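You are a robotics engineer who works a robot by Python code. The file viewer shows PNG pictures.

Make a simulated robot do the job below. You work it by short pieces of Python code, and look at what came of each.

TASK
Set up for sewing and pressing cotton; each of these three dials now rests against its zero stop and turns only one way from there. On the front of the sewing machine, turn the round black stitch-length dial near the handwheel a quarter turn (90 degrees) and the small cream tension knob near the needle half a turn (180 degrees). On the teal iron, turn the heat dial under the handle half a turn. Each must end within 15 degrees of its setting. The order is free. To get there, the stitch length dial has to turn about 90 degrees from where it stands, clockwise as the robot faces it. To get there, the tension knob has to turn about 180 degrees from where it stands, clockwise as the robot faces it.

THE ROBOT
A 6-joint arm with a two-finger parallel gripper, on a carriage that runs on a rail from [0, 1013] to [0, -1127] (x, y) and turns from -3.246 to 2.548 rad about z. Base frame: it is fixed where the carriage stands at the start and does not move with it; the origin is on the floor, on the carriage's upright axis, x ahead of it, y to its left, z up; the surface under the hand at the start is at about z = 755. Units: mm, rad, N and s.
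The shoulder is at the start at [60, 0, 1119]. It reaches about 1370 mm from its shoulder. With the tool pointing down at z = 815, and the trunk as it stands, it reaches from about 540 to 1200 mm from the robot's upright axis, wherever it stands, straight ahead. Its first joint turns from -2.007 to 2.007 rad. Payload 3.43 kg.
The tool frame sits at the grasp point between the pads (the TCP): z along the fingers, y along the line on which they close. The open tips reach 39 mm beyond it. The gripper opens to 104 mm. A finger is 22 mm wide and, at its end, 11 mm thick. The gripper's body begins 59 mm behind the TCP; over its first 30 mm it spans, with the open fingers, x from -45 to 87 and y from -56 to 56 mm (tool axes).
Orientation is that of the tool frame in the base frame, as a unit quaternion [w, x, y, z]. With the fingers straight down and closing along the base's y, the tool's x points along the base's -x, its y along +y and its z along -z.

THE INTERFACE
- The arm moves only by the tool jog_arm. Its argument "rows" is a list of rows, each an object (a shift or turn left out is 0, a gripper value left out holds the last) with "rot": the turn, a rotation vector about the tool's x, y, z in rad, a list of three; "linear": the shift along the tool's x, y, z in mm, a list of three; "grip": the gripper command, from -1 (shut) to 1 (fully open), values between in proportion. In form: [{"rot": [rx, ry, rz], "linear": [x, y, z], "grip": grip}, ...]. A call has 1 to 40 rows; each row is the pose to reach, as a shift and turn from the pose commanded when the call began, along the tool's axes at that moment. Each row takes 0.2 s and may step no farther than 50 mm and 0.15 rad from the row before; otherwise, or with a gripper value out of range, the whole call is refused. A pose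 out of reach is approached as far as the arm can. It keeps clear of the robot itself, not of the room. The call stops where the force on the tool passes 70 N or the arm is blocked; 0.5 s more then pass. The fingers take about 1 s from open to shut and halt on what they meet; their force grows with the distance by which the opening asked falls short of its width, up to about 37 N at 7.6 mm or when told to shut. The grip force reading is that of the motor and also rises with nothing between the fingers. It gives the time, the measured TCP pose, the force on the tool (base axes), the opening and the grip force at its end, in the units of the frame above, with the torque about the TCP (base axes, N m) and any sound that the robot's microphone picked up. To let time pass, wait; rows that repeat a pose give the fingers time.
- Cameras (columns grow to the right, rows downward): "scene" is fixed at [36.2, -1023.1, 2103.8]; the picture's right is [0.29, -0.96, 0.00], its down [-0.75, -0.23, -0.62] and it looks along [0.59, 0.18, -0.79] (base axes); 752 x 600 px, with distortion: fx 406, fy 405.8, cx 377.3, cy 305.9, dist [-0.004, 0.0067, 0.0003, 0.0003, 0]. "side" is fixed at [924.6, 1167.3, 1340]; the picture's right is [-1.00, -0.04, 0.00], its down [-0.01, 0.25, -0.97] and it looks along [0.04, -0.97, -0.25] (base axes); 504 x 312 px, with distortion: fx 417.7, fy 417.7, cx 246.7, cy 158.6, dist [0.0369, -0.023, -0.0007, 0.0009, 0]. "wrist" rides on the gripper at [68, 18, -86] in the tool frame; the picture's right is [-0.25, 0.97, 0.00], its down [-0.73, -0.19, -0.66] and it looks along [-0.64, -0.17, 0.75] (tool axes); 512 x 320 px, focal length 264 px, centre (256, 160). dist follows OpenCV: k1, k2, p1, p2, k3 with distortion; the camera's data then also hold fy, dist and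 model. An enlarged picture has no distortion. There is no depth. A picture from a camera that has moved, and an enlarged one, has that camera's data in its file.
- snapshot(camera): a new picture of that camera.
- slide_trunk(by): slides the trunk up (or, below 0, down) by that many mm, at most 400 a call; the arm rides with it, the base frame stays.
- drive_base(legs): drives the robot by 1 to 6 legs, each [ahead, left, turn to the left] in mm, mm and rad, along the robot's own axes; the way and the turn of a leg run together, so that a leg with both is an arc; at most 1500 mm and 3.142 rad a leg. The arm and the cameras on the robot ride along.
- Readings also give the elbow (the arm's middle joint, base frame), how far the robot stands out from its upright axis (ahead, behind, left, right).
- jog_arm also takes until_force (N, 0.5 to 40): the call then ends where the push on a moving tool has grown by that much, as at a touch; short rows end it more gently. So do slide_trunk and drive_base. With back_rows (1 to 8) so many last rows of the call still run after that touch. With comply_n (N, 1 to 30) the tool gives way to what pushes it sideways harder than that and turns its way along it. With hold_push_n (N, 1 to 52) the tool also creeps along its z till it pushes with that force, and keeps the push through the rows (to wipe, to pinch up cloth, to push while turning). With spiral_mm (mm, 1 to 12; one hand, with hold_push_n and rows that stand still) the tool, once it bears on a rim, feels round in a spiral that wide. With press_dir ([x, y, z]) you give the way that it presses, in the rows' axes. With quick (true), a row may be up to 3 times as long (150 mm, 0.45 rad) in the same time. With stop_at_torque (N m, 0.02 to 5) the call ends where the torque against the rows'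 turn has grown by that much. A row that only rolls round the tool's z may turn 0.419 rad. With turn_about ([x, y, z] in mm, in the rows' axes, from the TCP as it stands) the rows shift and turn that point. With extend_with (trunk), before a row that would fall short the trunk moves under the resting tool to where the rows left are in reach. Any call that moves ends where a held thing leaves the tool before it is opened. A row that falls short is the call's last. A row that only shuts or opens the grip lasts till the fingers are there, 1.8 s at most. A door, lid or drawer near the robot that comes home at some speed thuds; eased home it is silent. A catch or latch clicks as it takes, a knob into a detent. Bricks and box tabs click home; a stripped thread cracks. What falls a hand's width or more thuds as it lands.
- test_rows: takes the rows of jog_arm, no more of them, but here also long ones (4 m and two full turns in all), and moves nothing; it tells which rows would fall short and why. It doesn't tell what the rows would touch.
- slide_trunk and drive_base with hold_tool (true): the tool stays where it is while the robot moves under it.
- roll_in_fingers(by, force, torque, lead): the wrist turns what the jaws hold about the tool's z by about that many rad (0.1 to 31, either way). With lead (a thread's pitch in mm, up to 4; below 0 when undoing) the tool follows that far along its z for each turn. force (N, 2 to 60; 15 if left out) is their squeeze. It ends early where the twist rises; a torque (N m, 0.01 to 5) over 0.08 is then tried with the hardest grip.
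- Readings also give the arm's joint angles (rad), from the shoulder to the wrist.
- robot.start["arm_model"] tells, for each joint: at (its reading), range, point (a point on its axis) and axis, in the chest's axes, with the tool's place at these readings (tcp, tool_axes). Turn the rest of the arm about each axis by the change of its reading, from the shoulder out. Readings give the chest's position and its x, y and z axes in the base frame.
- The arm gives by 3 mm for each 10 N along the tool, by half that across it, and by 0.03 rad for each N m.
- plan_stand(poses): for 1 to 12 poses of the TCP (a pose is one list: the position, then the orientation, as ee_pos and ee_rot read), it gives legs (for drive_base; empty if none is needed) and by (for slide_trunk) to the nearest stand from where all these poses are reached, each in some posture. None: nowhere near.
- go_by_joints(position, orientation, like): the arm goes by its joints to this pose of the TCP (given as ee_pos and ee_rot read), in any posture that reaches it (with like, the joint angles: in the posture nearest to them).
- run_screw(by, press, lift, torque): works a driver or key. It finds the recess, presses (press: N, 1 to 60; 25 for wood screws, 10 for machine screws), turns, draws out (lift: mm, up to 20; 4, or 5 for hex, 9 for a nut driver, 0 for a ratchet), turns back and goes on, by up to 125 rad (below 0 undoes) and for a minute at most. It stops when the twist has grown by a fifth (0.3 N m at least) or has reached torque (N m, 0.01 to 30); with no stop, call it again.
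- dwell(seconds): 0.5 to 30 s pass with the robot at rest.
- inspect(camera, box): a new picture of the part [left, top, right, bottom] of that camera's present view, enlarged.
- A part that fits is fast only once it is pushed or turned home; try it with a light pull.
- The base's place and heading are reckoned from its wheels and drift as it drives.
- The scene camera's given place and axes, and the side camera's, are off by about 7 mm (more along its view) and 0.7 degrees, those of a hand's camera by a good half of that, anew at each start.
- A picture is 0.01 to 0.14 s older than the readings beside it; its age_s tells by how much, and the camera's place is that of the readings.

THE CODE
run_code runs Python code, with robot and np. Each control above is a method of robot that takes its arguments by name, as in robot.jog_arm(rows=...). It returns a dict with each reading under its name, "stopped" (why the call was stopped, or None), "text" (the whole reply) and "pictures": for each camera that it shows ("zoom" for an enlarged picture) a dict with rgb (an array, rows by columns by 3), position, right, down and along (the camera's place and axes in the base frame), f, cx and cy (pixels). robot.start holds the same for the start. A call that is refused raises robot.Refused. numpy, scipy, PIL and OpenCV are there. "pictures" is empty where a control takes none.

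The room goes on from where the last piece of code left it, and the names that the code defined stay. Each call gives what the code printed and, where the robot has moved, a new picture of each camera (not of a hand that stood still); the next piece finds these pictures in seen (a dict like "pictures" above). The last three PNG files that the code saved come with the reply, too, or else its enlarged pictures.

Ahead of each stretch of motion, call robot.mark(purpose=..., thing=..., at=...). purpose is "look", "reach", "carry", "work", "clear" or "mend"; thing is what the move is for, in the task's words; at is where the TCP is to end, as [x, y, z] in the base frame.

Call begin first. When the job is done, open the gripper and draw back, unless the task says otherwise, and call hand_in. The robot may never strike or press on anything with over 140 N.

Request:
begin()

```text
The code runs in /workdir/runs/start0.
time: 0.0
ee_pos: [981.9, 104.3, 1139.3]
ee_rot: [0.0, 0.0, 1.0, -0.001]
contact_force: [-0.6, -0.2, 0.0]
ft_torque: [0.05, 0.01, -0.02]
grip_width: 103.9
grip_force: 0.1
joint angles: [-0.112, 0.787, 0.0, 1.377, 0.0, 0.977, 0.112]
elbow: [578.4, 57.8, 1572.5]
trunk travel left (down, up): [-734.0, 256.0]
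robot x, y, heading: [-5.2, 0.2, -0.002]
stands out: [1044.0, 306.0, 1243.0, 1357.0]
chest position: [-0.1, -0.1, 1118.3]
chest axes: [[1.0, 0.0, 0.0], [0.0, 1.0, 0.0], [0.0, 0.0, 1.0]]
at 0 s; pictures: scene, wrist, side
```

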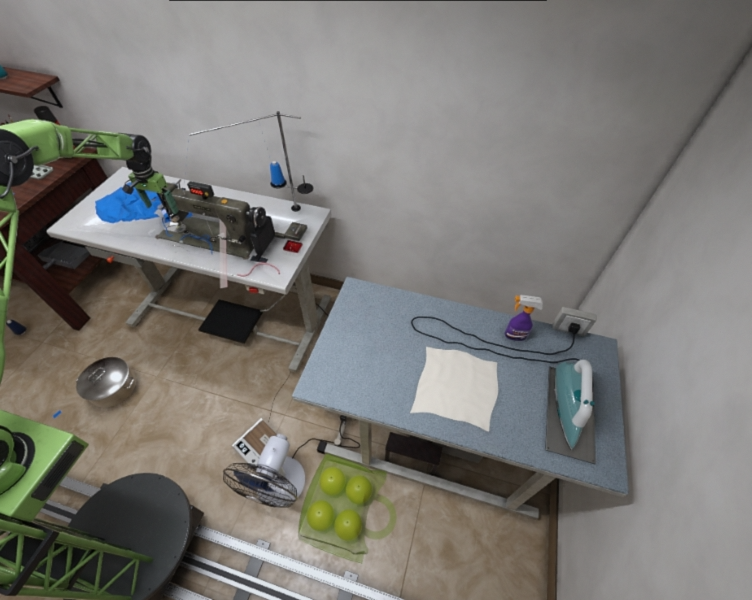

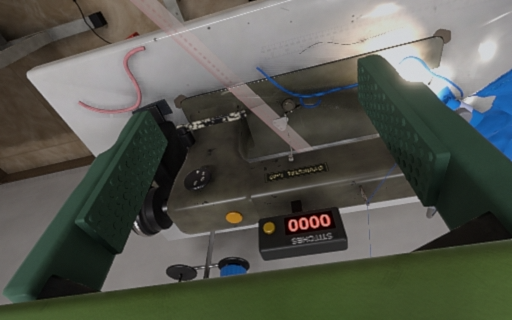

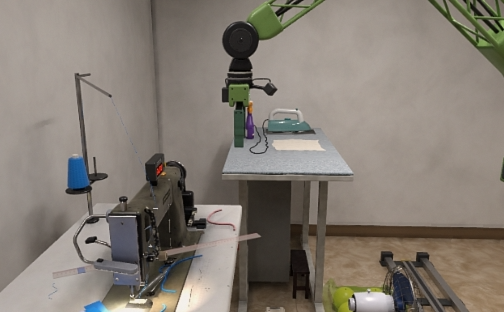

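```python
import json
print(robot.start.keys())
print(robot.start['arm_model'])
print(robot.start['text'])
for k,p in robot.start['pictures'].items():
    print(k,{a:b for a,b in p.items() if a!='rgb'})
r=robot.inspect(camera='scene',box=[140,160,300,280])
r=robot.inspect(camera='scene',box=[520,340,640,470])
r=robot.inspect(camera='side',box=[80,140,240,312])
```

```text
dict_keys(['stopped', 'text', 'time', 'ee_pos', 'ee_rot', 'contact_force', 'ft_torque', 'grip_width', 'grip_force', 'joint angles', 'elbow', 'trunk travel left (down, up)', 'robot x, y, heading', 'stands out', 'chest position', 'chest axes', 'pictures', 'arm_model'])
{'at': [-0.11222, 0.78714, 0.0, 1.37759, 0.0, 0.97704, 0.11222], 'range': [[-1.95477, 1.95477], [-0.31416, 2.70526], [0.0, 0.0], [0.03491, 2.56563], [-2.86234, 2.86234], [-2.00713, 2.00713], [-3.00197, 3.00197]], 'point': [[60.0, 0.0, -100.0], [60.0, 0.0, 0.0], [205.7, 16.4, 146.1], [578.2, 58.4, 454.2], [725.2, 75.0, 410.3], [982.9, 104.0, 235.3], [982.8, 104.0, 165.3]], 'axis': [[0.0, 0.0, -1.0], [-0.112, 0.9937, 0.0], [0.0, 0.0, 0.0], [-0.112, 0.9937, 0.0], [0.8236, 0.0928, -0.5596], [-0.112, 0.9937, -0.0001], [-0.0001, -0.0001, -1.0]], 'slides': [False, False, False, False, False, False, False], 'tcp': [982.8, 104.0, 20.8], 'tool_axes': [[-1.0, -0.0001, 0.0001], [-0.0001, 1.0, -0.0001], [-0.0001, -0.0001, -1.0]]}
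time: 0.0
ee_pos: [981.9, 104.3, 1139.3]
ee_rot: [0.0, 0.0, 1.0, -0.001]
contact_force: [-0.6, -0.2, 0.0]
ft_torque: [0.05, 0.01, -0.02]
grip_width: 103.9
grip_force: 0.1
joint angles: [-0.112, 0.787, 0.0, 1.377, 0.0, 0.977, 0.112]
elbow: [578.4, 57.8, 1572.5]
trunk travel left (down, up): [-734.0, 256.0]
robot x, y, heading: [-5.2, 0.2, -0.002]
stands out: [1044.0, 306.0, 1243.0, 1357.0]
chest position: [-0.1, -0.1, 1118.3]
chest axes: [[1.0, 0.0, 0.0], [0.0, 1.0, 0.0], [0.0, 0.0, 1.0]]
scene {'position': array([   36.2, -1023.1,  2103.8]), 'right': array([ 0.2932, -0.956 ,  0.    ]), 'down': array([-0.7512, -0.2304, -0.6186]), 'along': array([ 0.5914,  0.1814, -0.7857]), 'f': 406.0, 'cx': 377.3, 'cy': 305.9, 'fy': 405.8, 'dist': array([-0.004 ,  0.0067,  0.0003,  0.0003,  0.    ]), 'model': 'radial', 'age_s': 0.102}
wrist {'position': array([ 915.8,  121.9, 1226.4]), 'right': array([ 2.521e-01,  9.677e-01, -7.000e-04]), 'down': array([ 0.7301, -0.1899,  0.6564]), 'along': array([ 0.6351, -0.1659, -0.7544]), 'f': 264.0, 'cx': 256.0, 'cy': 160.0, 'age_s': 0.039}
side {'position': array([ 924.6, 1167.3, 1340. ]), 'right': array([-0.9992, -0.0402,  0.    ]), 'down': array([-0.0102,  0.2531, -0.9674]), 'along': array([ 0.0389, -0.9666, -0.2533]), 'f': 417.7, 'cx': 246.7, 'cy': 158.6, 'fy': 417.7, 'dist': array([ 0.0369, -0.023 , -0.0007,  0.0009,  0.    ]), 'model': 'radial', 'age_s': 0.08}
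at 0 s; pictures: 002_zoom.png, 003_zoom.png, 004_zoom.png
```

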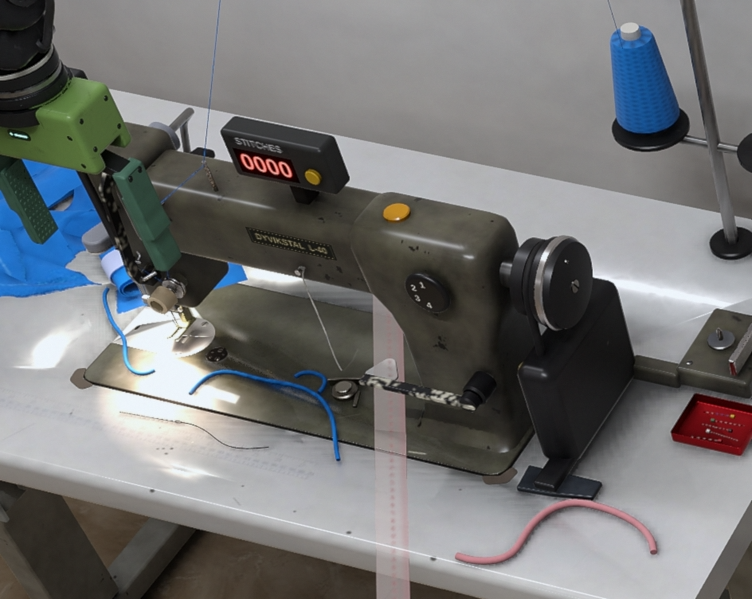

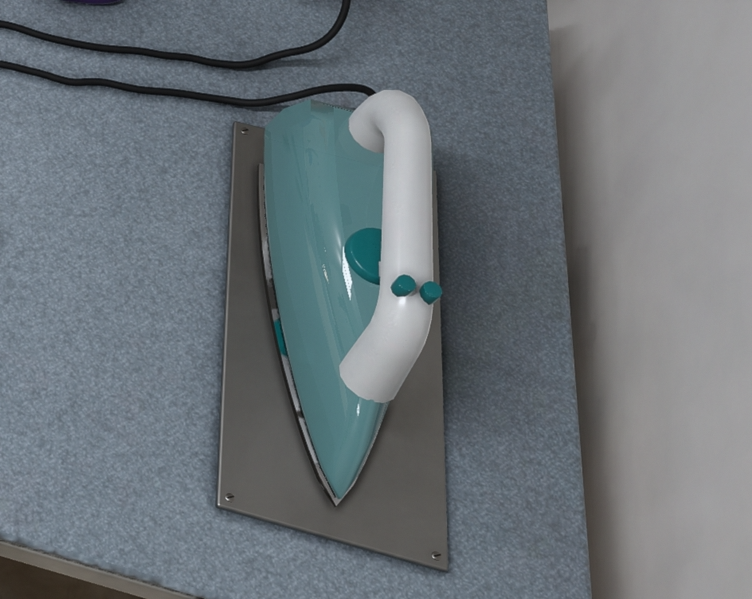

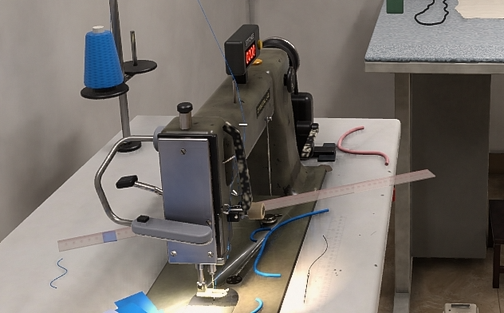

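```python
from PIL import Image
def zoom(cam,box,name=None):
    r=robot.inspect(camera=cam,box=box)
    p=r['pictures']['zoom']
    if name: Image.fromarray(p['rgb']).save(name)
    return p
z1=zoom('side',[255,95,325,145],'a.png')
z2=zoom('wrist',[150,130,250,220],'b.png')
z3=zoom('scene',[210,200,260,250],'c.png')
for z in (z1,z2,z3): print({a:b for a,b in z.items() if a!='rgb'}, z['rgb'].shape)
```

```text
{'position': array([ 924.6, 1167.3, 1340. ]), 'right': array([-0.9992, -0.0402,  0.    ]), 'down': array([-0.0102,  0.2531, -0.9674]), 'along': array([ 0.0389, -0.9666, -0.2533]), 'f': 2615.0, 'cx': -18.8, 'cy': 397.4, 'age_s': 0.08} (313, 504, 3)
{'position': array([ 915.8,  121.9, 1226.4]), 'right': array([ 2.521e-01,  9.677e-01, -7.000e-04]), 'down': array([ 0.7301, -0.1899,  0.6564]), 'along': array([ 0.6351, -0.1659, -0.7544]), 'f': 938.7, 'cx': 455.1, 'cy': 106.7, 'age_s': 0.039} (320, 512, 3)
{'position': array([   36.2, -1023.1,  2103.8]), 'right': array([ 0.2932, -0.956 ,  0.    ]), 'down': array([-0.7512, -0.2304, -0.6186]), 'along': array([ 0.5914,  0.1814, -0.7857]), 'f': 4851.5, 'cx': 2077.8, 'cy': 1268.0, 'age_s': 0.102} (599, 752, 3)
at 0 s; pictures: a.png, b.png, c.png
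```

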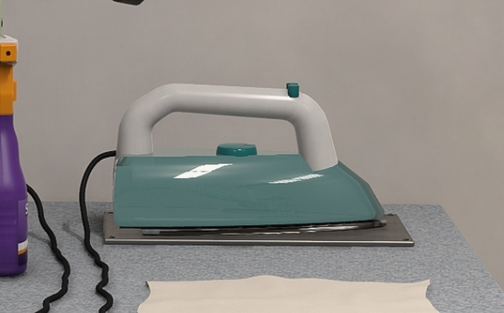

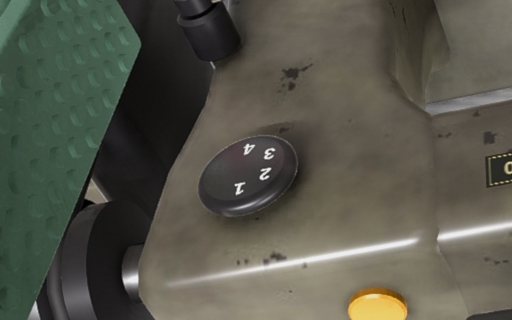

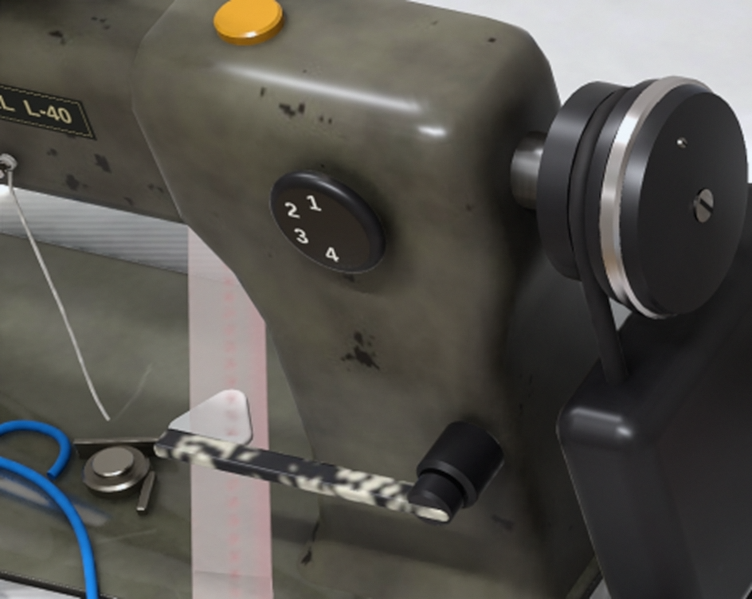

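```python
import cv2
from scipy.spatial.transform import Rotation as R
def ray(p,u,v):
    f=p['f']; fy=p.get('fy',f)
    if 'dist' in p:
        K=np.array([[f,0,p['cx']],[0,fy,p['cy']],[0,0,1]])
        x,y=cv2.undistortPoints(np.array([[[u,v]]],float),K,np.array(p['dist']))[0,0]
    else:
        x=(u-p['cx'])/f; y=(v-p['cy'])/fy
    d=x*np.array(p['right'])+y*np.array(p['down'])+np.array(p['along'])
    return np.array(p['position'],float), d/np.linalg.norm(d)
def tri(*rs):
    A=np.zeros((3,3));b=np.zeros(3)
    for o,d in rs:
        M=np.eye(3)-np.outer(d,d);A+=M;b+=M@o
    X=np.linalg.solve(A,b)
    return X.round(1),[round(float(np.linalg.norm(np.cross(X-o,d))),1) for o,d in rs]
def proj(p,X):
    d=np.array(X,float)-p['position']
    z=d@p['along']; x=d@p['right']/z; y=d@p['down']/z
    if 'dist' in p:
        k1,k2,p1,p2,k3=p['dist']; r2=x*x+y*y; s=1+k1*r2+k2*r2*r2
        x,y=x*s+2*p1*x*y+p2*(r2+2*x*x), y*s+p1*(r2+2*y*y)+2*p2*x*y
    return np.array([p['cx']+p['f']*x,p['cy']+p.get('fy',p['f'])*y])
def onplane(p,u,v,n,c):
    o,d=ray(p,u,v); n=np.array(n,float)
    return (o+d*(c-o@n)/(d@n)).round(1)
for nm,a,b in [('1',(239,189),(314,203)),('2',(265,174),(292,210)),('3',(269,153),(301,236)),('4',(248,149),(332,254)),('btn',(377,307),(247,17))]:
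    print(nm,tri(ray(z2,*a),ray(z3,*b)))
z4=zoom('scene',[160,205,195,240],'a.png')
z5=zoom('side',[135,235,180,275],'b.png')
z6=zoom('side',[140,160,215,235],'c.png')
```

```text
1 (array([1151.2,  -24.3,  979.8]), [6.2, 6.2])
2 (array([1150.5,  -14.2,  974.8]), [6.1, 6.1])
3 (array([1150. ,  -14.3,  963.5]), [6.1, 6.1])
4 (array([1150.6,  -24.5,  957.6]), [5.9, 5.9])
btn (array([1199.6,   19. , 1011.4]), [9.0, 9.0])
at 0 s; pictures: a.png, b.png, c.png
```

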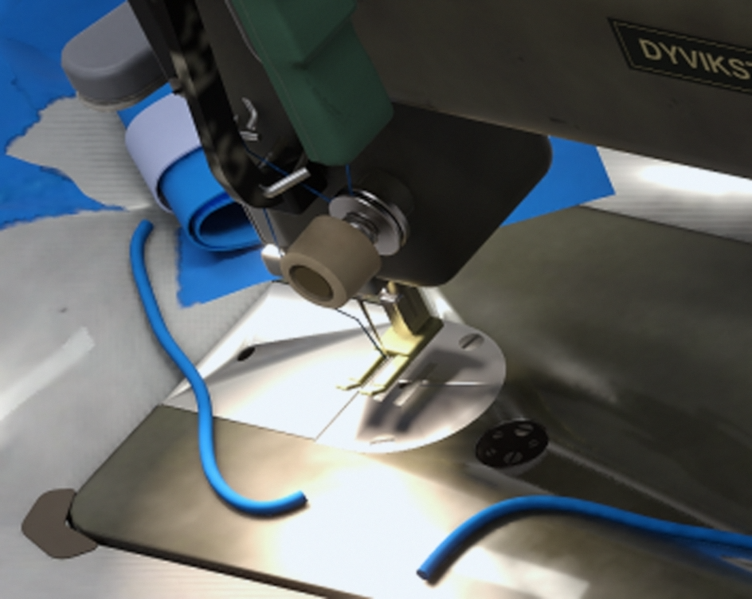

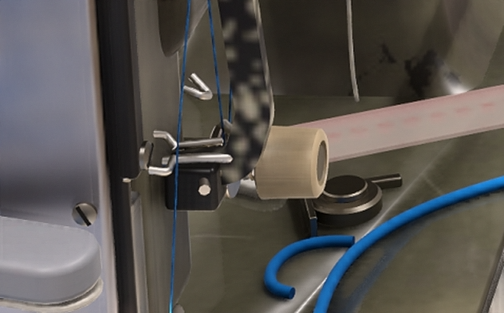

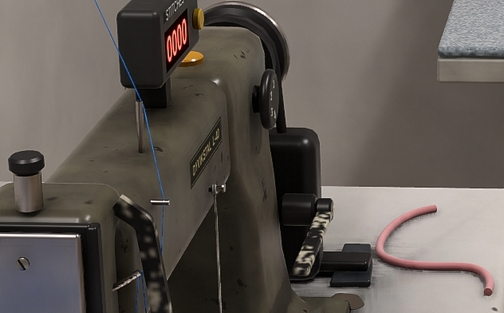

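```python
z7=zoom('side',[168,168,194,198],'a.png')
z8=zoom('wrist',[230,60,390,260],'b.png')
z9=zoom('wrist',[130,60,290,180],'c.png')
```

```text
at 0 s; pictures: a.png, b.png, c.png
```

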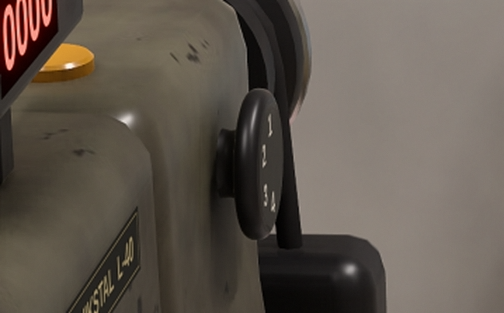

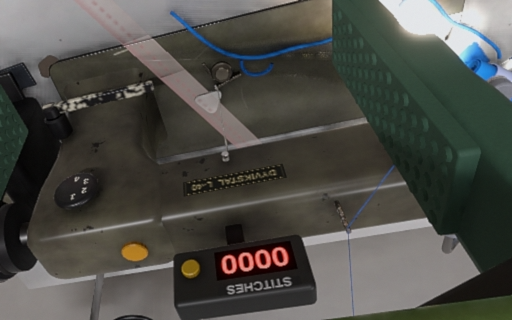

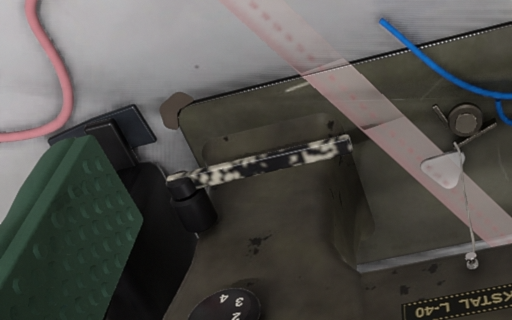

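```python
S=robot.start['pictures']
g1=zoom('side',[210,80,290,155],'a.png')
g2=zoom('scene',[120,165,185,225],'b.png')
g3=zoom('scene',[170,175,250,250],'c.png')
for s in (1,-1):
    X=[981.9,104.3+s*57,1139.3-39]
    print(proj(g1,X),proj(g2,X))
```

```text
[209.97593727 288.41839216] [404.82800337 468.06535607]
[219.67830079 248.26467696] [660.98607951 524.36949222]
at 0 s; pictures: a.png, b.png, c.png
```

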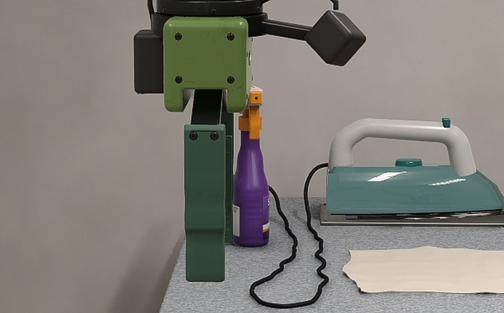

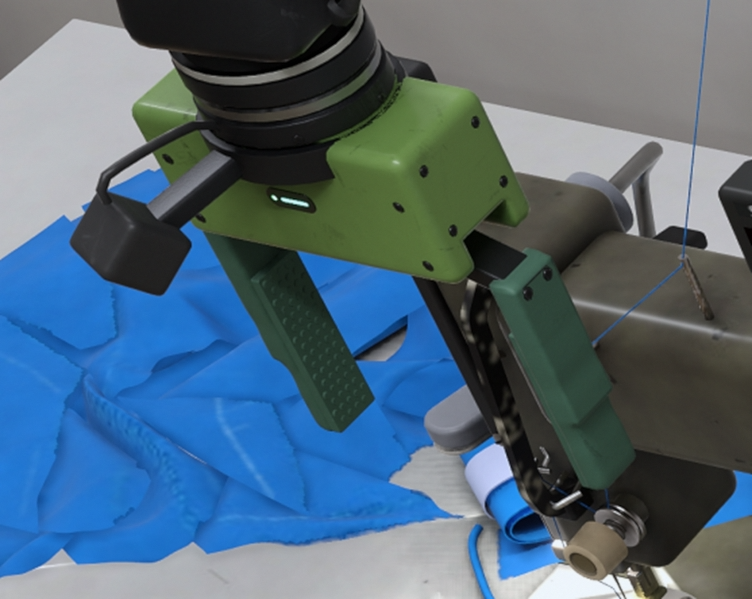

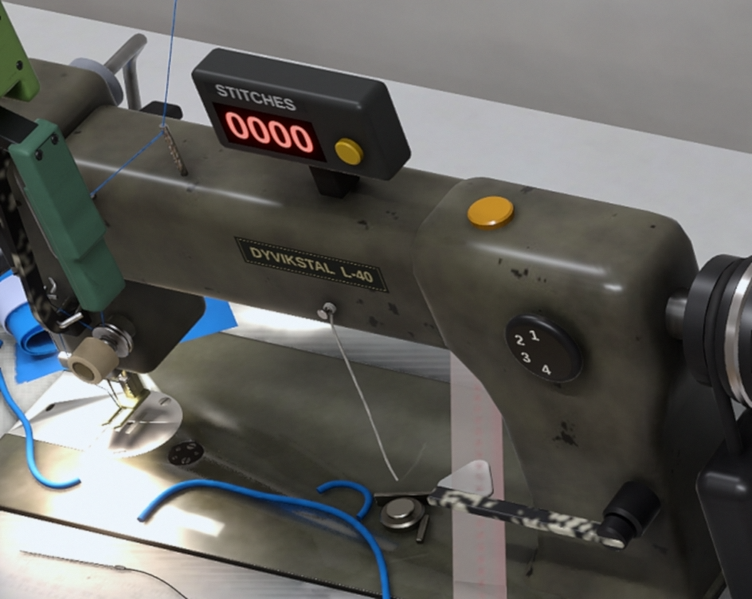

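```python
w1=zoom('wrist',[20,20,180,130],'a.png')
w2=zoom('wrist',[340,30,500,130],'b.png')
w3=zoom('scene',[225,245,295,295],'c.png')
```

```text
at 0 s; pictures: a.png, b.png, c.png
```

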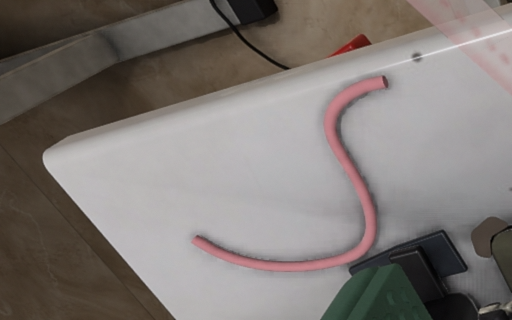

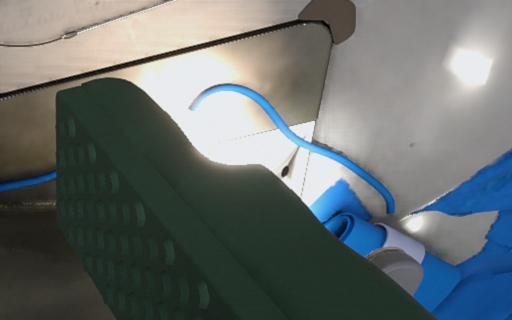

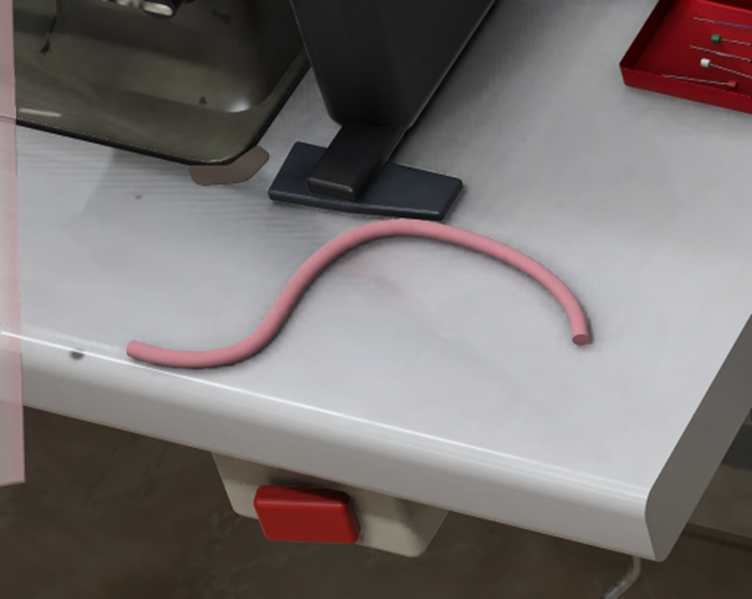

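```python
i1=zoom('side',[268,104,306,128],'a.png')
i2=zoom('scene',[555,375,605,415],'b.png')
i3=zoom('scene',[520,340,640,470],'c.png')
```

```text
at 0 s; pictures: a.png, b.png, c.png
```

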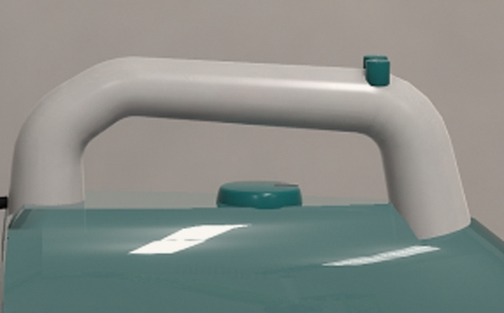

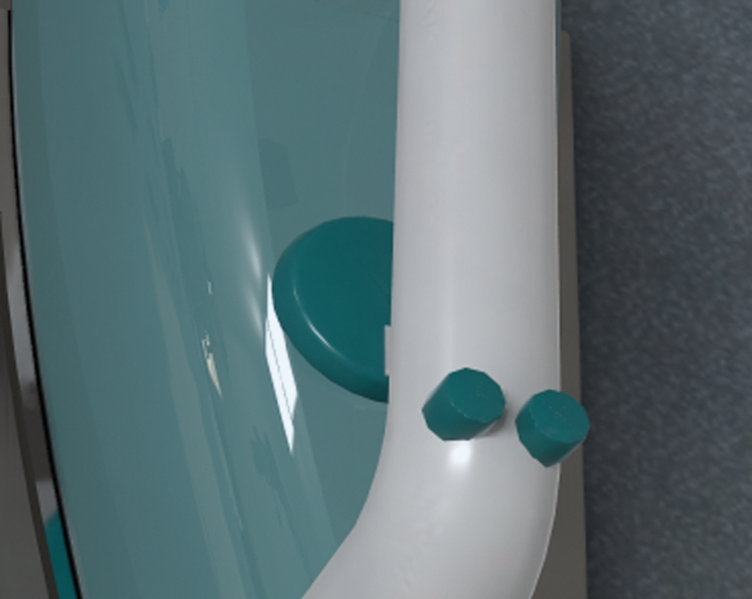

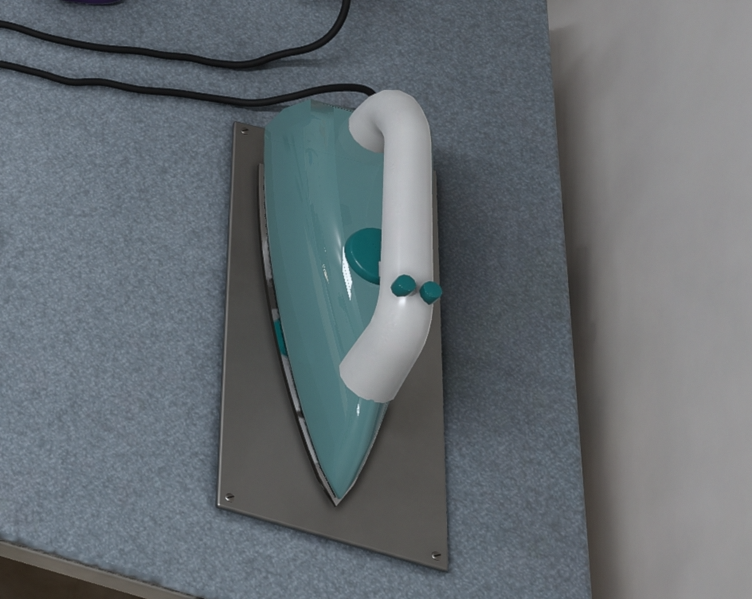

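```python
from scipy.optimize import least_squares
def Rq(q): return R.from_quat([q[1],q[2],q[3],q[0]])
def qR(r):
    x,y,z,w=r.as_quat(); return [float(w),float(x),float(y),float(z)]
T0=np.array(robot.start['ee_pos']); R0=Rq(robot.start['ee_rot'])
obs={
'1':[('w',z2,239,189),('c',z3,314,203),('s',z7,270,126)],
'2':[('w',z2,265,174),('c',z3,292,210),('s',z7,264,156)],
'3':[('w',z2,269,153),('c',z3,301,236),('s',z7,265,196)],
'4':[('w',z2,248,149),('c',z3,332,254),('s',z7,273,202)],
'ob':[('w',z8,134,252),('c',g3,490,210),('s',z6,190,56)],
'yb':[('w',z8,191,268),('c',g3,347,152),('s',z6,200,17)],
'scr':[('w',z8,225,155),('c',g3,324,314),('s',z6,223,188)],
'seam':[('w',z9,465,123),('c',g3,400,509),('s',z5,346,185)],
'pk1':[('w',w1,385,82),('c',w3,130,349),('s',z6,489,291)],
'pk2':[('w',w1,195,240),('c',w3,581,340),('s',z6,436,209)],
'knob':[('c',z4,311,281),('s',z5,322,161)],
'bl1':[('w',w2,192,108),('c',z4,305,498)],
'bl2':[('w',w2,391,212),('c',z4,146,223)],
'ib1':[('s',i1,378,59),('c',i2,472,396)],
'ib2':[('s',i1,374,56),('c',i2,558,417)],
'is1':[('s',z1,112,238),('c',i3,244,131)],
'is2':[('s',z1,406,239),('c',i3,229,496)],
}
known=[('c',g2,374,400,[-11,52,39]),('c',g2,338,433,[11,52,39]),('c',g2,636,455,[-11,-63,39]),('c',g2,603,490,[11,-63,39]),
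('s',g1,186,281,[-11,63,39]),('s',g1,224,281,[11,63,39]),('w',w2,57,92,[11,52,39]),('w',w2,57,222,[-11,52,39])]
def corr(p,c):
    q=dict(p); r=R.from_rotvec(c[3:])
    q['position']=np.array(p['position'])+c[:3]
    for k in('right','down','along'): q[k]=r.apply(p[k])
    return q
for k in known[-2:]: print(proj(k[1],T0+R0.apply(k[4])),k[2:4])
names=list(obs); idx={'w':0,'c':1,'s':2}
X0=np.array([tri(*[ray(p,u,v) for c,p,u,v in obs[n]])[0] for n in names])
def res(x):
    C=x[:18].reshape(3,6); X=x[18:].reshape(-1,3); o=[]
    for n,P in zip(names,X):
        for c,p,u,v in obs[n]:
            o+=list((proj(corr(p,C[idx[c]]),P)-[u,v])/2.0)
    for c,p,u,v,t in known:
        P=T0+R0.apply(t); s=p['f']*1.2/np.linalg.norm(P-p['position'])
        o+=list((proj(corr(p,C[idx[c]]),P)-[u,v])/s)
    for i,s in enumerate([.55,1,1]):
        o+=list(C[i,:3]/(5*s))+list(C[i,3:]/(0.009*s))
    return np.array(o)
sol=least_squares(res,np.r_[np.zeros(18),X0.ravel()],x_scale='jac')
C=sol.x[:18].reshape(3,6);X=sol.x[18:].reshape(-1,3)
np.set_printoptions(suppress=True,precision=4,linewidth=150)
print(C)
for n,P in zip(names,X): print(n,P.round(1))
print(res(sol.x).round(1))
```

```text
[51.4044833  82.65197226] (57, 92)
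[ 52.93154856 214.27309556] (57, 222)
[[ 0.7495  0.0069 -4.1548  0.0056  0.0018 -0.0004]
 [-1.7606 -1.601  -1.426  -0.0101  0.0077 -0.0063]
 [-1.3113 -0.0306 -5.9768 -0.0005 -0.0006 -0.0015]]
1 [1164.2  -33.5  950.9]
2 [1164.1  -22.9  945.2]
3 [1164.1  -22.8  933. ]
4 [1164.1  -33.6  927.5]
ob [1214.2   10.9  985.3]
yb [1190.8   68.  1028.5]
scr [1171.7  108.9  924.8]
seam [1178.8  119.9  770.3]
pk1 [1012.8  -95.1  762.6]
pk2 [1071.9 -269.7  762. ]
knob [1148.2  274.5  861.6]
bl1 [1152.4  325.3  759.5]
bl2 [1248.2  446.9  760. ]
ib1 [  709.5 -1484.    971.2]
ib2 [  710.3 -1500.7   970.4]
is1 [  892.6 -1425.3   823.7]
is2 [  598.4 -1425.1   824.9]
[ 0.1 -0.3  0.1  0.1 -0.1 -0.2  0.1 -0.1  0.1  0.  -0.  -0.1  0.4  0.2  0.2  0.1  0.2 -0.1  0.1  0.1  0.1 -0.   0.2  0.  -0.4  0.1 -0.3  0.6 -0.8
 -0.4 -0.3  0.  -0.1 -0.2  0.1  0.3 -0.2 -0.5 -0.  -0.2 -0.1 -0.   0.   0.2  0.2 -0.5  0.3  0.3  0.  -0.2  0.1 -0.2  0.1  0.1  0.1 -0.3  0.1  0.
 -0.2 -0.4 -0.   0.1 -0.1 -0.1 -0.1  0.4 -0.2  0.2  0.  -0.2  0.1 -0.1  0.2  0.1  0.  -0.1  0.1  0.1  0.  -0.  -0.2 -0.2 -0.1  0.2 -0.4 -0.2 -0.1
  0.3  0.1 -0.7  0.3  0.2 -0.2  0.1 -0.4  0.5  0.1  0.4 -0.2  0.6 -0.3 -0.2 -0.2  0.4  0.3  0.  -1.5  1.1  0.4 -0.1 -0.4 -0.3 -0.3 -1.1  0.9 -0.7
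 -0.3 -0.  -1.2 -0.1 -0.1 -0.2]
at 0 s; pictures: none, as the robot has not moved
```

```python
cw=lambda p:corr(p,C[0]); cc=lambda p:corr(p,C[1]); cs=lambda p:corr(p,C[2])
print('dial side', [onplane(cs(z7),u,v,[0,1,0],-33.5) for u,v in [(259,89),(259,239),(235,165),(283,165),(220,165),(228,130),(228,198)]])
print('knob side', [onplane(cs(z5),u,v,[0,1,0],274.5) for u,v in [(320,128),(318,197),(268,125),(258,198),(230,165)]])
print('knob scene',[onplane(cc(z4),u,v,[1,0,0],1148.2) for u,v in [(281,268),(345,298),(300,255),(325,307)]])
print('guard lower bend',tri(ray(cs(z5),245,170),ray(cc(z4),243,200)))
print('hook',tri(ray(cs(z5),230,158),ray(cc(z4),266,192)))
zs=zoom('side',[80,140,270,312],'a.png'); zc=zoom('scene',[200,205,280,295],'b.png'); zz=zoom('side',[125,200,185,275],'c.png')
print('iron dial', [onplane(cs(i1),u,v,[0,1,0],-1492.4) for u,v in [(217,195),(301,195),(259,186),(259,122),(259,62),(86,195),(88,140),(125,115),(375,132),(388,200)]])
```

```text
dial side [array([1166.9,  -33.5,  962. ]), array([1168.7,  -33.5,  916.1]), array([1174.8,  -33.5,  938.8]), array([1160.8,  -33.5,  938.9]), array([1179.2,  -33.5,  938.7]), array([1176.4,  -33.5,  949.4]), array([1177.3,  -33.5,  928.6])]
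knob side [array([1148.3,  274.5,  872.4]), array([1150. ,  274.5,  849.4]), array([1164.1,  274.5,  873.1]), array([1168.5,  274.5,  848.7]), array([1176.4,  274.5,  859.6])]
knob scene [array([1148.2,  283.2,  864.4]), array([1148.2,  264.7,  857.8]), array([1148.2,  273.5,  871.7]), array([1148.2,  274. ,  852.1])]
guard lower bend (array([1163.9,  302.6,  872.8]), [0.3, 0.3])
hook (array([1169. ,  297.7,  873.6]), [0.9, 0.9])
iron dial [array([  785.8, -1492.4,   902.9]), array([  744.7, -1492.4,   903.1]), array([  765.3, -1492.4,   907.5]), array([  766.1, -1492.4,   939. ]), array([  766.8, -1492.4,   968.4]), array([  850. , -1492.4,   902.6]), array([  849.4, -1492.4,   929.7]), array([  831.6, -1492.4,   942.1]), array([  709.4, -1492.4,   934.4]), array([  702.1, -1492.4,   900.9])]
at 0 s; pictures: a.png, b.png, c.png
```

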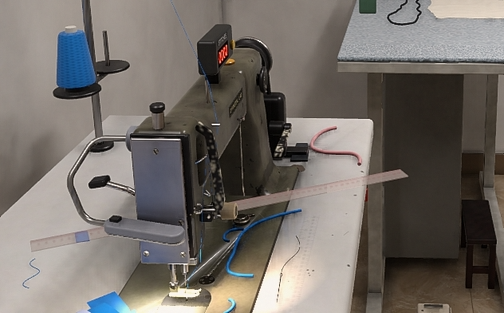

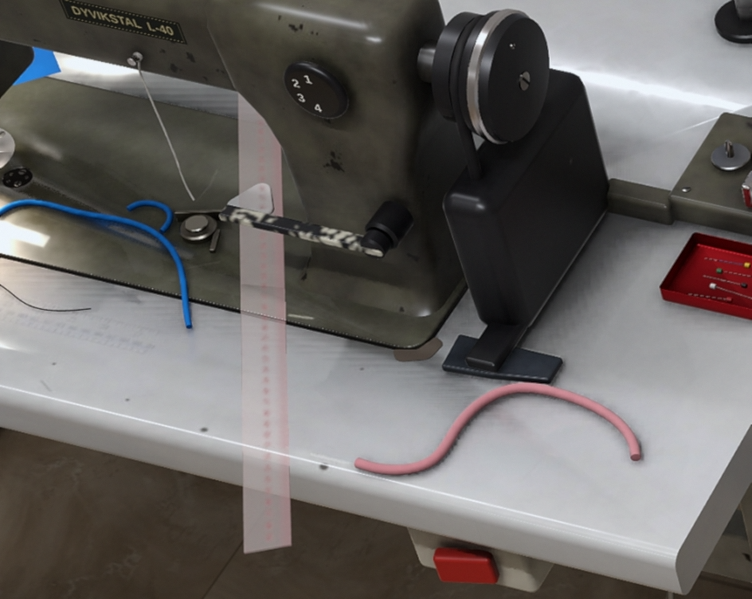

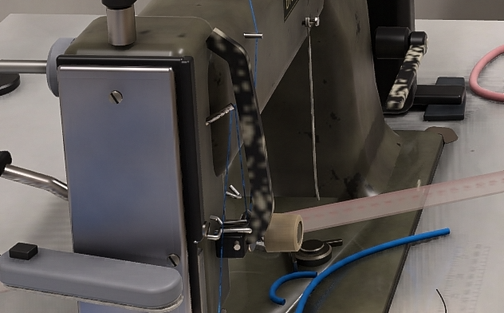

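```python
print('ruler end',tri(ray(cc(zc),244,552),ray(cs(zs),408,176)),tri(ray(cc(zc),291,545),ray(cs(zs),401,169)))
print('lever hub',tri(ray(cc(z3),432,510),ray(cs(z6),331,207),ray(cw(z9),178,178)))
print('lever end',tri(ray(cc(z3),160,443),ray(cw(z9),350,143)))
print('tag',tri(ray(cc(z3),236,392),ray(cw(z9),452,190)))
print('guard top',onplane(cs(zz),243,55,[0,1,0],302),onplane(cs(zz),273,205,[0,1,0],302))
sc=cc(S['scene'])
print('board',[onplane(sc,u,v,[0,0,1],820) for u,v in [(293,396),(346,278),(617,338),(628,493)]])
print('wall floor',[onplane(sc,u,v,[0,0,1],0) for u,v in [(549,590),(550,520),(325,285)]])
print('table',[onplane(sc,u,v,[0,0,1],757) for u,v in [(48,231),(288,291),(331,209),(123,167)]])
AM=robot.start['arm_model']
def fk(q,chest=(0,0,1118.3),head=0):
    pts=np.array(AM['point'],float); ax=np.array(AM['axis'],float); tcp=np.array(AM['tcp'],float); M=np.array(AM['tool_axes'],float).T
    for i in range(7):
        if i==2: continue
        r=R.from_rotvec(ax[i]/np.linalg.norm(ax[i])*(q[i]-AM['at'][i])); o=pts[i].copy()
        pts[i+1:]=o+r.apply(pts[i+1:]-o) if i<6 else pts[i+1:]
        if i<6: ax[i+1:]=r.apply(ax[i+1:])
        tcp=o+r.apply(tcp-o); M=r.as_matrix()@M
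    h=R.from_rotvec([0,0,head])
    return h.apply(tcp)+chest,h*R.from_matrix(M),h.apply(pts)+chest
print(fk(robot.start['joint angles']))
f1=zoom('scene',[0,380,330,600],'a.png'); f2=zoom('side',[300,0,504,312],'b.png'); f3=zoom('scene',[0,90,200,260],'c.png')
```

```text
ruler end (array([925.8, -59.2, 756.8]), [0.1, 0.1]) (array([938.8, -86. , 757.8]), [0.6, 0.6])
lever hub (array([1130.2,  -66.6,  841.5]), [0.6, 1.2, 1.1])
lever end (array([1133.4,   48.6,  840.2]), [0.1, 0.1])
tag (array([1236.6,  100. ,  764.1]), [1.1, 1.1])
guard top [1166.8  302.   979.7] [1155.3  302.   891.9]
board [array([ 529.4, -586.9,  820. ]), array([1087.5, -581.4,  820. ]), array([ 1102.5, -1660. ,   820. ]), array([  532.2, -1658.3,   820. ])]
wall floor [array([  342.5, -1711. ,     0. ]), array([  619.5, -1705.7,     0. ]), array([1659.1, -182.5,    0. ])]
table [array([1003.2,  918.5,  757. ]), array([ 995.8, -346.2,  757. ]), array([1562. , -329.4,  757. ]), array([1559.7,  921.4,  757. ])]
(array([ 983.0825,  103.8262, 1139.4703]), Rotation.from_matrix(array([[-1.    , -0.0001,  0.0007],
                            [-0.0001,  1.    , -0.    ],
                            [-0.0007, -0.    , -1.    ]])), array([[  60.    ,    0.    , 1018.3   ],
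       [  60.    ,    0.    , 1118.3   ],
       [ 205.6833,   16.3657, 1264.4205],
       [ 578.1496,   58.2789, 1572.573 ],
       [ 725.1851,   74.8501, 1528.781 ],
       [ 983.0184,  103.8077, 1353.9704],
       [ 982.9719,  103.8137, 1283.9703]]))
at 0 s; pictures: a.png, b.png, c.png
```

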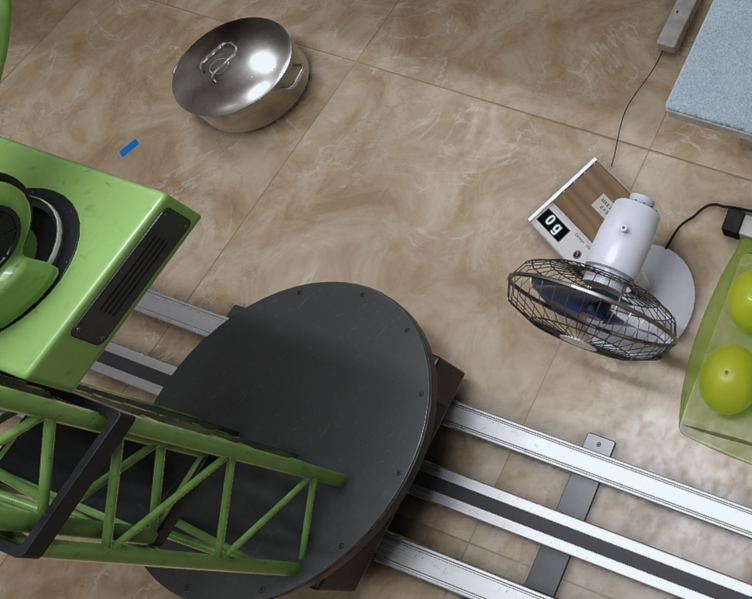

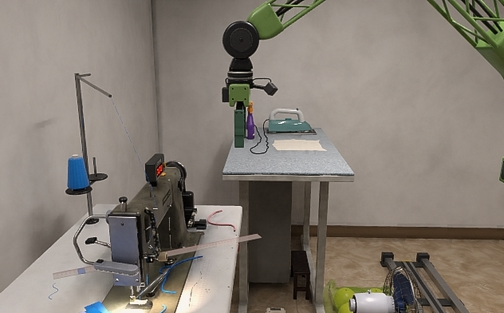

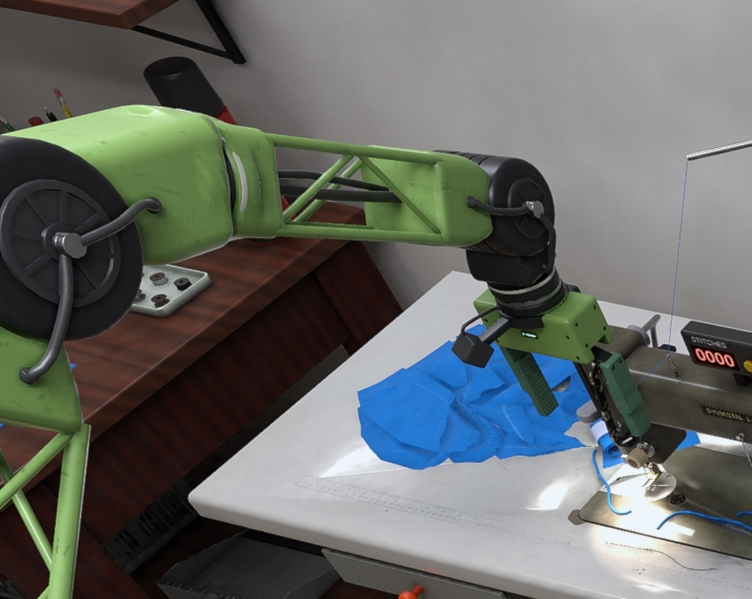

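```python
st=dict(robot.start)
def ik(P,Rt,q0,chest=(0,0,1118.3),head=0):
    def f(x):
        q=np.r_[x[:2],0,x[2:]]; p,r,_=fk(q,chest,head)
        return np.r_[(p-P)/300,(r*Rt.inv()).as_rotvec()]
    q0=np.array(q0); s=least_squares(f,np.r_[q0[:2],q0[3:]])
    return np.r_[s.x[:2],0,s.x[2:]],s.cost
def Rfront(deg):  # tool z along +X, tool x turned deg clockwise from straight up (as the robot faces it)
    return R.from_matrix(np.array([[0,0,1],[0,-1,0],[1,0,0]]).T)*R.from_rotvec([0,0,np.radians(deg)])
def gw(w): return float(np.clip(w/52-1,-1,1))
def torows(poses,base=None):
    P0,Rb=base if base is not None else (np.array(st['ee_pos']),Rq(st['ee_rot']))
    rows=[]
    for P,Rt,w in poses:
        d={'rot':[float(a) for a in (Rb.inv()*Rt).as_rotvec()],'linear':[float(a) for a in Rb.inv().apply(np.array(P)-P0)]}
        if w is not None: d['grip']=gw(w)
        rows.append(d)
    return rows
def show(r):
    global st
    st=r
    print({k:r.get(k) for k in ('stopped','time','ee_pos','ee_rot','contact_force','ft_torque','grip_width','grip_force','joint angles')})
    ex=[l for l in r['text'].split('\n') if l.split(':')[0] not in robot.start]
    if ex: print(ex)
    return r
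sm=lambda t:t*t*(3-2*t)
KN=np.array([1148.2,274.5,861.6])
Ppre=KN-[39+35,0,0]; Rpre=Rfront(-90)
N=26; poses=[]
for i in range(1,N+1):
    s=sm(i/N)
    Rt=R.from_rotvec([-0.45*np.sin(np.pi*s),0,0])*R.from_rotvec([0,-np.pi/2*s,0])*R.from_matrix(np.diag([-1.,1,-1]))*R.from_rotvec([0,0,np.pi/2*s+0.3*np.sin(np.pi*s)])
    poses.append((T0+(Ppre-T0)*np.array([s**2,s,s]),Rt,104+(40-104)*min(1,s*1.3)))
print((poses[-1][1]*Rpre.inv()).magnitude())
q=np.array(st['joint angles'])
for P,Rt,w in poses:
    q,c=ik(P,Rt,q); print(P.round(0),q.round(2))
for a in (-90,0,90):
    q,c=ik(KN-[29,0,0],Rfront(a),q); print(a,q.round(3))
print(robot.test_rows(rows=torows(poses))['text'])
```

```text
5.79553433516819e-16
[ 982.  105. 1138.] [-0.12  0.79  0.    1.38 -0.01  0.97  0.13]
[ 982.  107. 1135.] [-0.12  0.78  0.    1.4  -0.03  0.94  0.18]
[ 982.  111. 1129.] [-0.13  0.78  0.    1.42 -0.08  0.89  0.27]
[ 982.  115. 1122.] [-0.15  0.78  0.    1.45 -0.14  0.84  0.39]
[ 983.  121. 1112.] [-0.17  0.78  0.    1.48 -0.23  0.77  0.55]
[ 984.  127. 1102.] [-0.19  0.78  0.    1.51 -0.34  0.7   0.75]
[ 985.  135. 1090.] [-0.21  0.78  0.    1.55 -0.49  0.63  0.99]
[ 987.  143. 1077.] [-0.23  0.79  0.    1.59 -0.68  0.57  1.28]
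[ 989.  151. 1063.] [-0.25  0.81  0.    1.62 -0.91  0.53  1.6 ]
[ 992.  160. 1048.] [-0.27  0.82  0.    1.65 -1.17  0.51  1.96]
[ 996.  170. 1032.] [-0.29  0.84  0.    1.69 -1.44  0.51  2.32]
[1000.  180. 1016.] [-0.3   0.87  0.    1.71 -1.7   0.53  2.67]
[1005.  189. 1000.] [-0.31  0.89  0.    1.73 -1.93  0.58  2.99]
[1011.  199.  984.] [-0.32  0.92  0.    1.75 -2.13  0.63  3.27]
[1017.  209.  969.] [-0.32  0.95  0.    1.76 -2.3   0.7   3.52]
[1023.  218.  953.] [-0.32  0.99  0.    1.77 -2.44  0.77  3.73]
[1030.  227.  938.] [-0.32  1.02  0.    1.76 -2.55  0.85  3.92]
[1037.  236.  924.] [-0.32  1.06  0.    1.75 -2.63  0.94  4.07]
[1044.  244.  911.] [-0.32  1.1   0.    1.73 -2.7   1.01  4.21]
[1051.  251.  899.] [-0.32  1.13  0.    1.71 -2.74  1.09  4.32]
[1057.  258.  888.] [-0.32  1.16  0.    1.69 -2.77  1.15  4.41]
[1063.  264.  879.] [-0.32  1.19  0.    1.66 -2.78  1.2   4.48]
[1068.  268.  872.] [-0.33  1.22  0.    1.64 -2.79  1.24  4.54]
[1071.  272.  866.] [-0.33  1.24  0.    1.62 -2.8   1.27  4.58]
[1073.  274.  863.] [-0.33  1.25  0.    1.6  -2.8   1.29  4.61]
[1074.  274.  862.] [-0.33  1.25  0.    1.6  -2.8   1.3   4.62]
-90 [-0.314  1.28   0.     1.481 -2.805  1.21   4.59 ]
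0 [-0.314  1.28   0.     1.481 -2.805  1.21   6.16 ]
90 [-0.314  1.28   0.     1.481 -2.805  1.21   7.731]
would fall short: row 14, 15, 16, 17, 18, 19, 20, 21, 22, 23, 24, 25, 26 (row 14: joint 6 at its end (1 is at the shoulder); short by 16.0 mm and 0.122 rad; another posture of the arm reaches the last pose; with extend_with the robot looks for a place from which the rows are in reach)
at 0 s; pictures: scene, wrist, side
```

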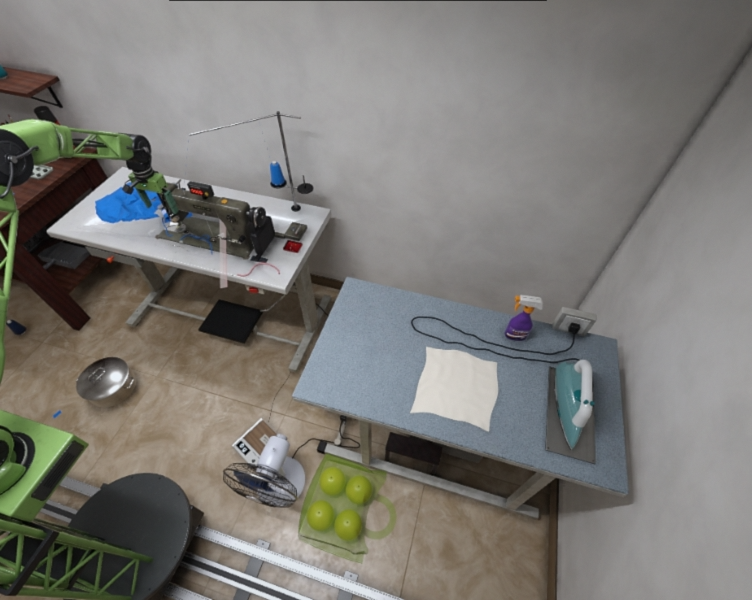

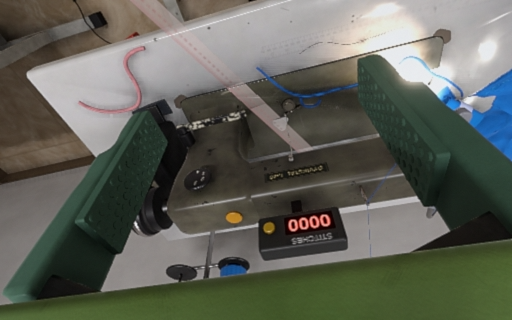

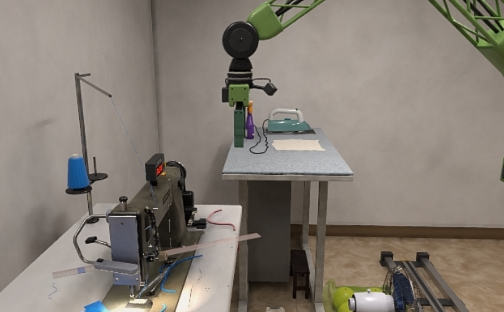

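```python
print('cam corner',[onplane(cs(g1),365,36,[0,1,0],y)-T0 for y in (115,128,140)])
t1=zoom('scene',[150,232,235,282],'a.png'); t2=zoom('wrist',[130,10,400,130],'b.png')
print('spot',tri(ray(cc(w3),138,197),ray(cw(z9),197,67)))
q=np.array([-.3,1.25,0,1.6,.3,-1.3,-1.6])
for a in (90,180,270):
    q,c=ik(KN-[29,0,0],Rfront(a),q); print(a,q.round(3))
DL=np.array([1164.1,-33.5,939.2])
for a in (-105,-60,-15):
    q,c=ik(DL-[30,0,0],Rfront(a),q); print(a,q.round(3))
def Riron(yaw,pitch): # heading -Y + yaw (ccw from above), nose down by pitch, camera up
    return R.from_rotvec([0,0,np.radians(-90+yaw)])*R.from_rotvec([0,np.radians(pitch),0])*Rfront(0)
ID=np.array([765.3,-1492.4,907.5])
for yc in (-600,-800,-1000):
  for a in (-35,0,35):
    Rt=Riron(a,15)
    q,c=ik(ID-Rt.apply([0,0,32]),Rt,[.6,1.2,0,1.5,.7,-1,2.4],chest=(0,yc,1118.3)); print(yc,a,q.round(2),round(c,6))
```

```text
cam corner [array([-93.4,  10.7, 100.1]), array([-92.9,  23.7, 101.3]), array([-92.5,  35.7, 102.3])]
spot (array([1094.1,  -53.4,  758.8]), [0.0, 0.0])
90 [-0.314  1.28   0.     1.481  0.337 -1.21  -1.694]
180 [-0.314  1.28   0.     1.481  0.337 -1.21  -0.123]
270 [-0.314  1.28   0.     1.481  0.337 -1.21   1.448]
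-105 [ 0.039  1.16   0.     1.613 -0.042 -1.202  1.324]
-60 [ 0.039  1.16   0.     1.613 -0.042 -1.202  2.11 ]
-15 [ 0.039  1.16   0.     1.613 -0.042 -1.202  2.895]
-600 -35 [ 0.69  1.4   0.    0.78  1.75 -1.36  2.14] 0.0
-600 0 [ 0.75  1.2   0.    1.33  1.07 -0.94  2.6 ] 0.0
-600 35 [ 0.89  1.15  0.    1.52  0.1  -0.84  3.1 ] 0.0
-800 -35 [ 0.53  1.22  0.    1.28  1.79 -1.41  2.49] 0.0
-800 0 [ 0.57  1.1   0.    1.69  1.11 -1.13  2.82] 0.0
-800 35 [ 0.72  1.06  0.    1.89  0.26 -1.13  3.09] 0.0
-1000 -35 [ 0.34  1.14  0.    1.54  1.93 -1.45  2.7 ] 0.0
-1000 0 [ 0.35  1.06  0.    1.91  1.27 -1.25  2.97] 0.0
-1000 35 [ 0.48  1.03  0.    2.15  0.47 -1.35  3.16] 0.0
at 0 s; pictures: a.png, b.png
```

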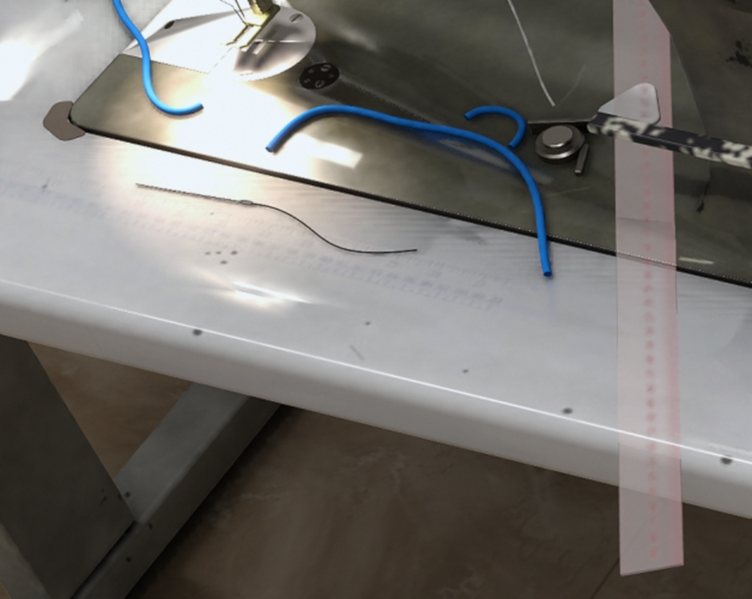

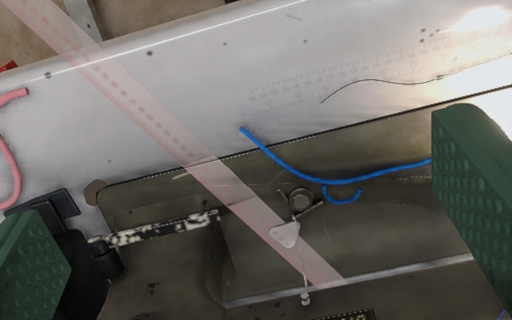

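```python
for a,b in [((567,410),(150,53)),((726,460),(48,75)),((465,371),(224,44)),((367,323),(305,41)),((234,252),(423,41)),((222,262),(424,31))]:
    print(tri(ray(cc(t1),*a),ray(cw(t2),*b)))
Ppre=KN-[39+40,0,0]; Rpre=Rfront(90)
q0=np.array(st['joint angles']); q1,_=ik(Ppre,Rpre,[-.3,1.25,0,1.6,.3,-1.3,-1.6]); print(q1)
for s in np.linspace(0,1,11):
    p,r,pts=fk(q0+(q1-q0)*s)
    print(p.round(0),[(p+r.apply(t)).round(0) for t in ([0,63,39],[0,-63,39],[93,20,-100])])
```

```text
(array([1012.2,   20.6,  759. ]), [0.4, 0.4])
(array([1006.2,  -72.4,  758.3]), [0.1, 0.1])
(array([1021.1,   83.8,  759.4]), [0.0, 0.0])
(array([1036.2,  150.3,  759.2]), [0.0, 0.0])
(array([1062.1,  246.9,  757.5]), [0.2, 0.2])
(array([1053.9,  248. ,  757.9]), [0.3, 0.3])
[-0.3326  1.251   0.      1.6121  0.345  -1.3078 -1.6638]
[ 983.  104. 1139.] [array([ 983.,  167., 1100.]), array([ 983.,   41., 1100.]), array([ 890.,  124., 1239.])]
[1018.  134. 1090.] [array([1013.,  198., 1052.]), array([1035.,   74., 1050.]), array([ 908.,  134., 1174.])]
[1048.  163. 1045.] [array([1039.,  226., 1007.]), array([1081.,  107., 1010.]), array([ 928.,  143., 1111.])]
[1073.  189. 1007.] [array([1062.,  249.,  965.]), array([1120.,  138.,  980.]), array([ 948.,  153., 1052.])]
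[1093.  212.  973.] [array([1082.,  267.,  926.]), array([1150.,  166.,  958.]), array([967., 161., 999.])]
[1107.  231.  945.] [array([1099.,  281.,  891.]), array([1169.,  190.,  944.]), array([984., 168., 953.])]
[1114.  245.  921.] [array([1113.,  289.,  861.]), array([1179.,  212.,  935.]), array([997., 173., 916.])]
[1115.  257.  901.] [array([1122.,  292.,  836.]), array([1177.,  230.,  931.]), array([1003.,  176.,  887.])]
[1107.  265.  885.] [array([1124.,  290.,  817.]), array([1164.,  246.,  928.]), array([1002.,  178.,  865.])]
[1092.  271.  872.] [array([1120.,  283.,  805.]), array([1141.,  260.,  927.]), array([991., 179., 851.])]
[1069.  274.  862.] [array([1108.,  274.,  799.]), array([1108.,  274.,  925.]), array([969., 181., 842.])]
at 0 s; pictures: none, as the robot has not moved
```

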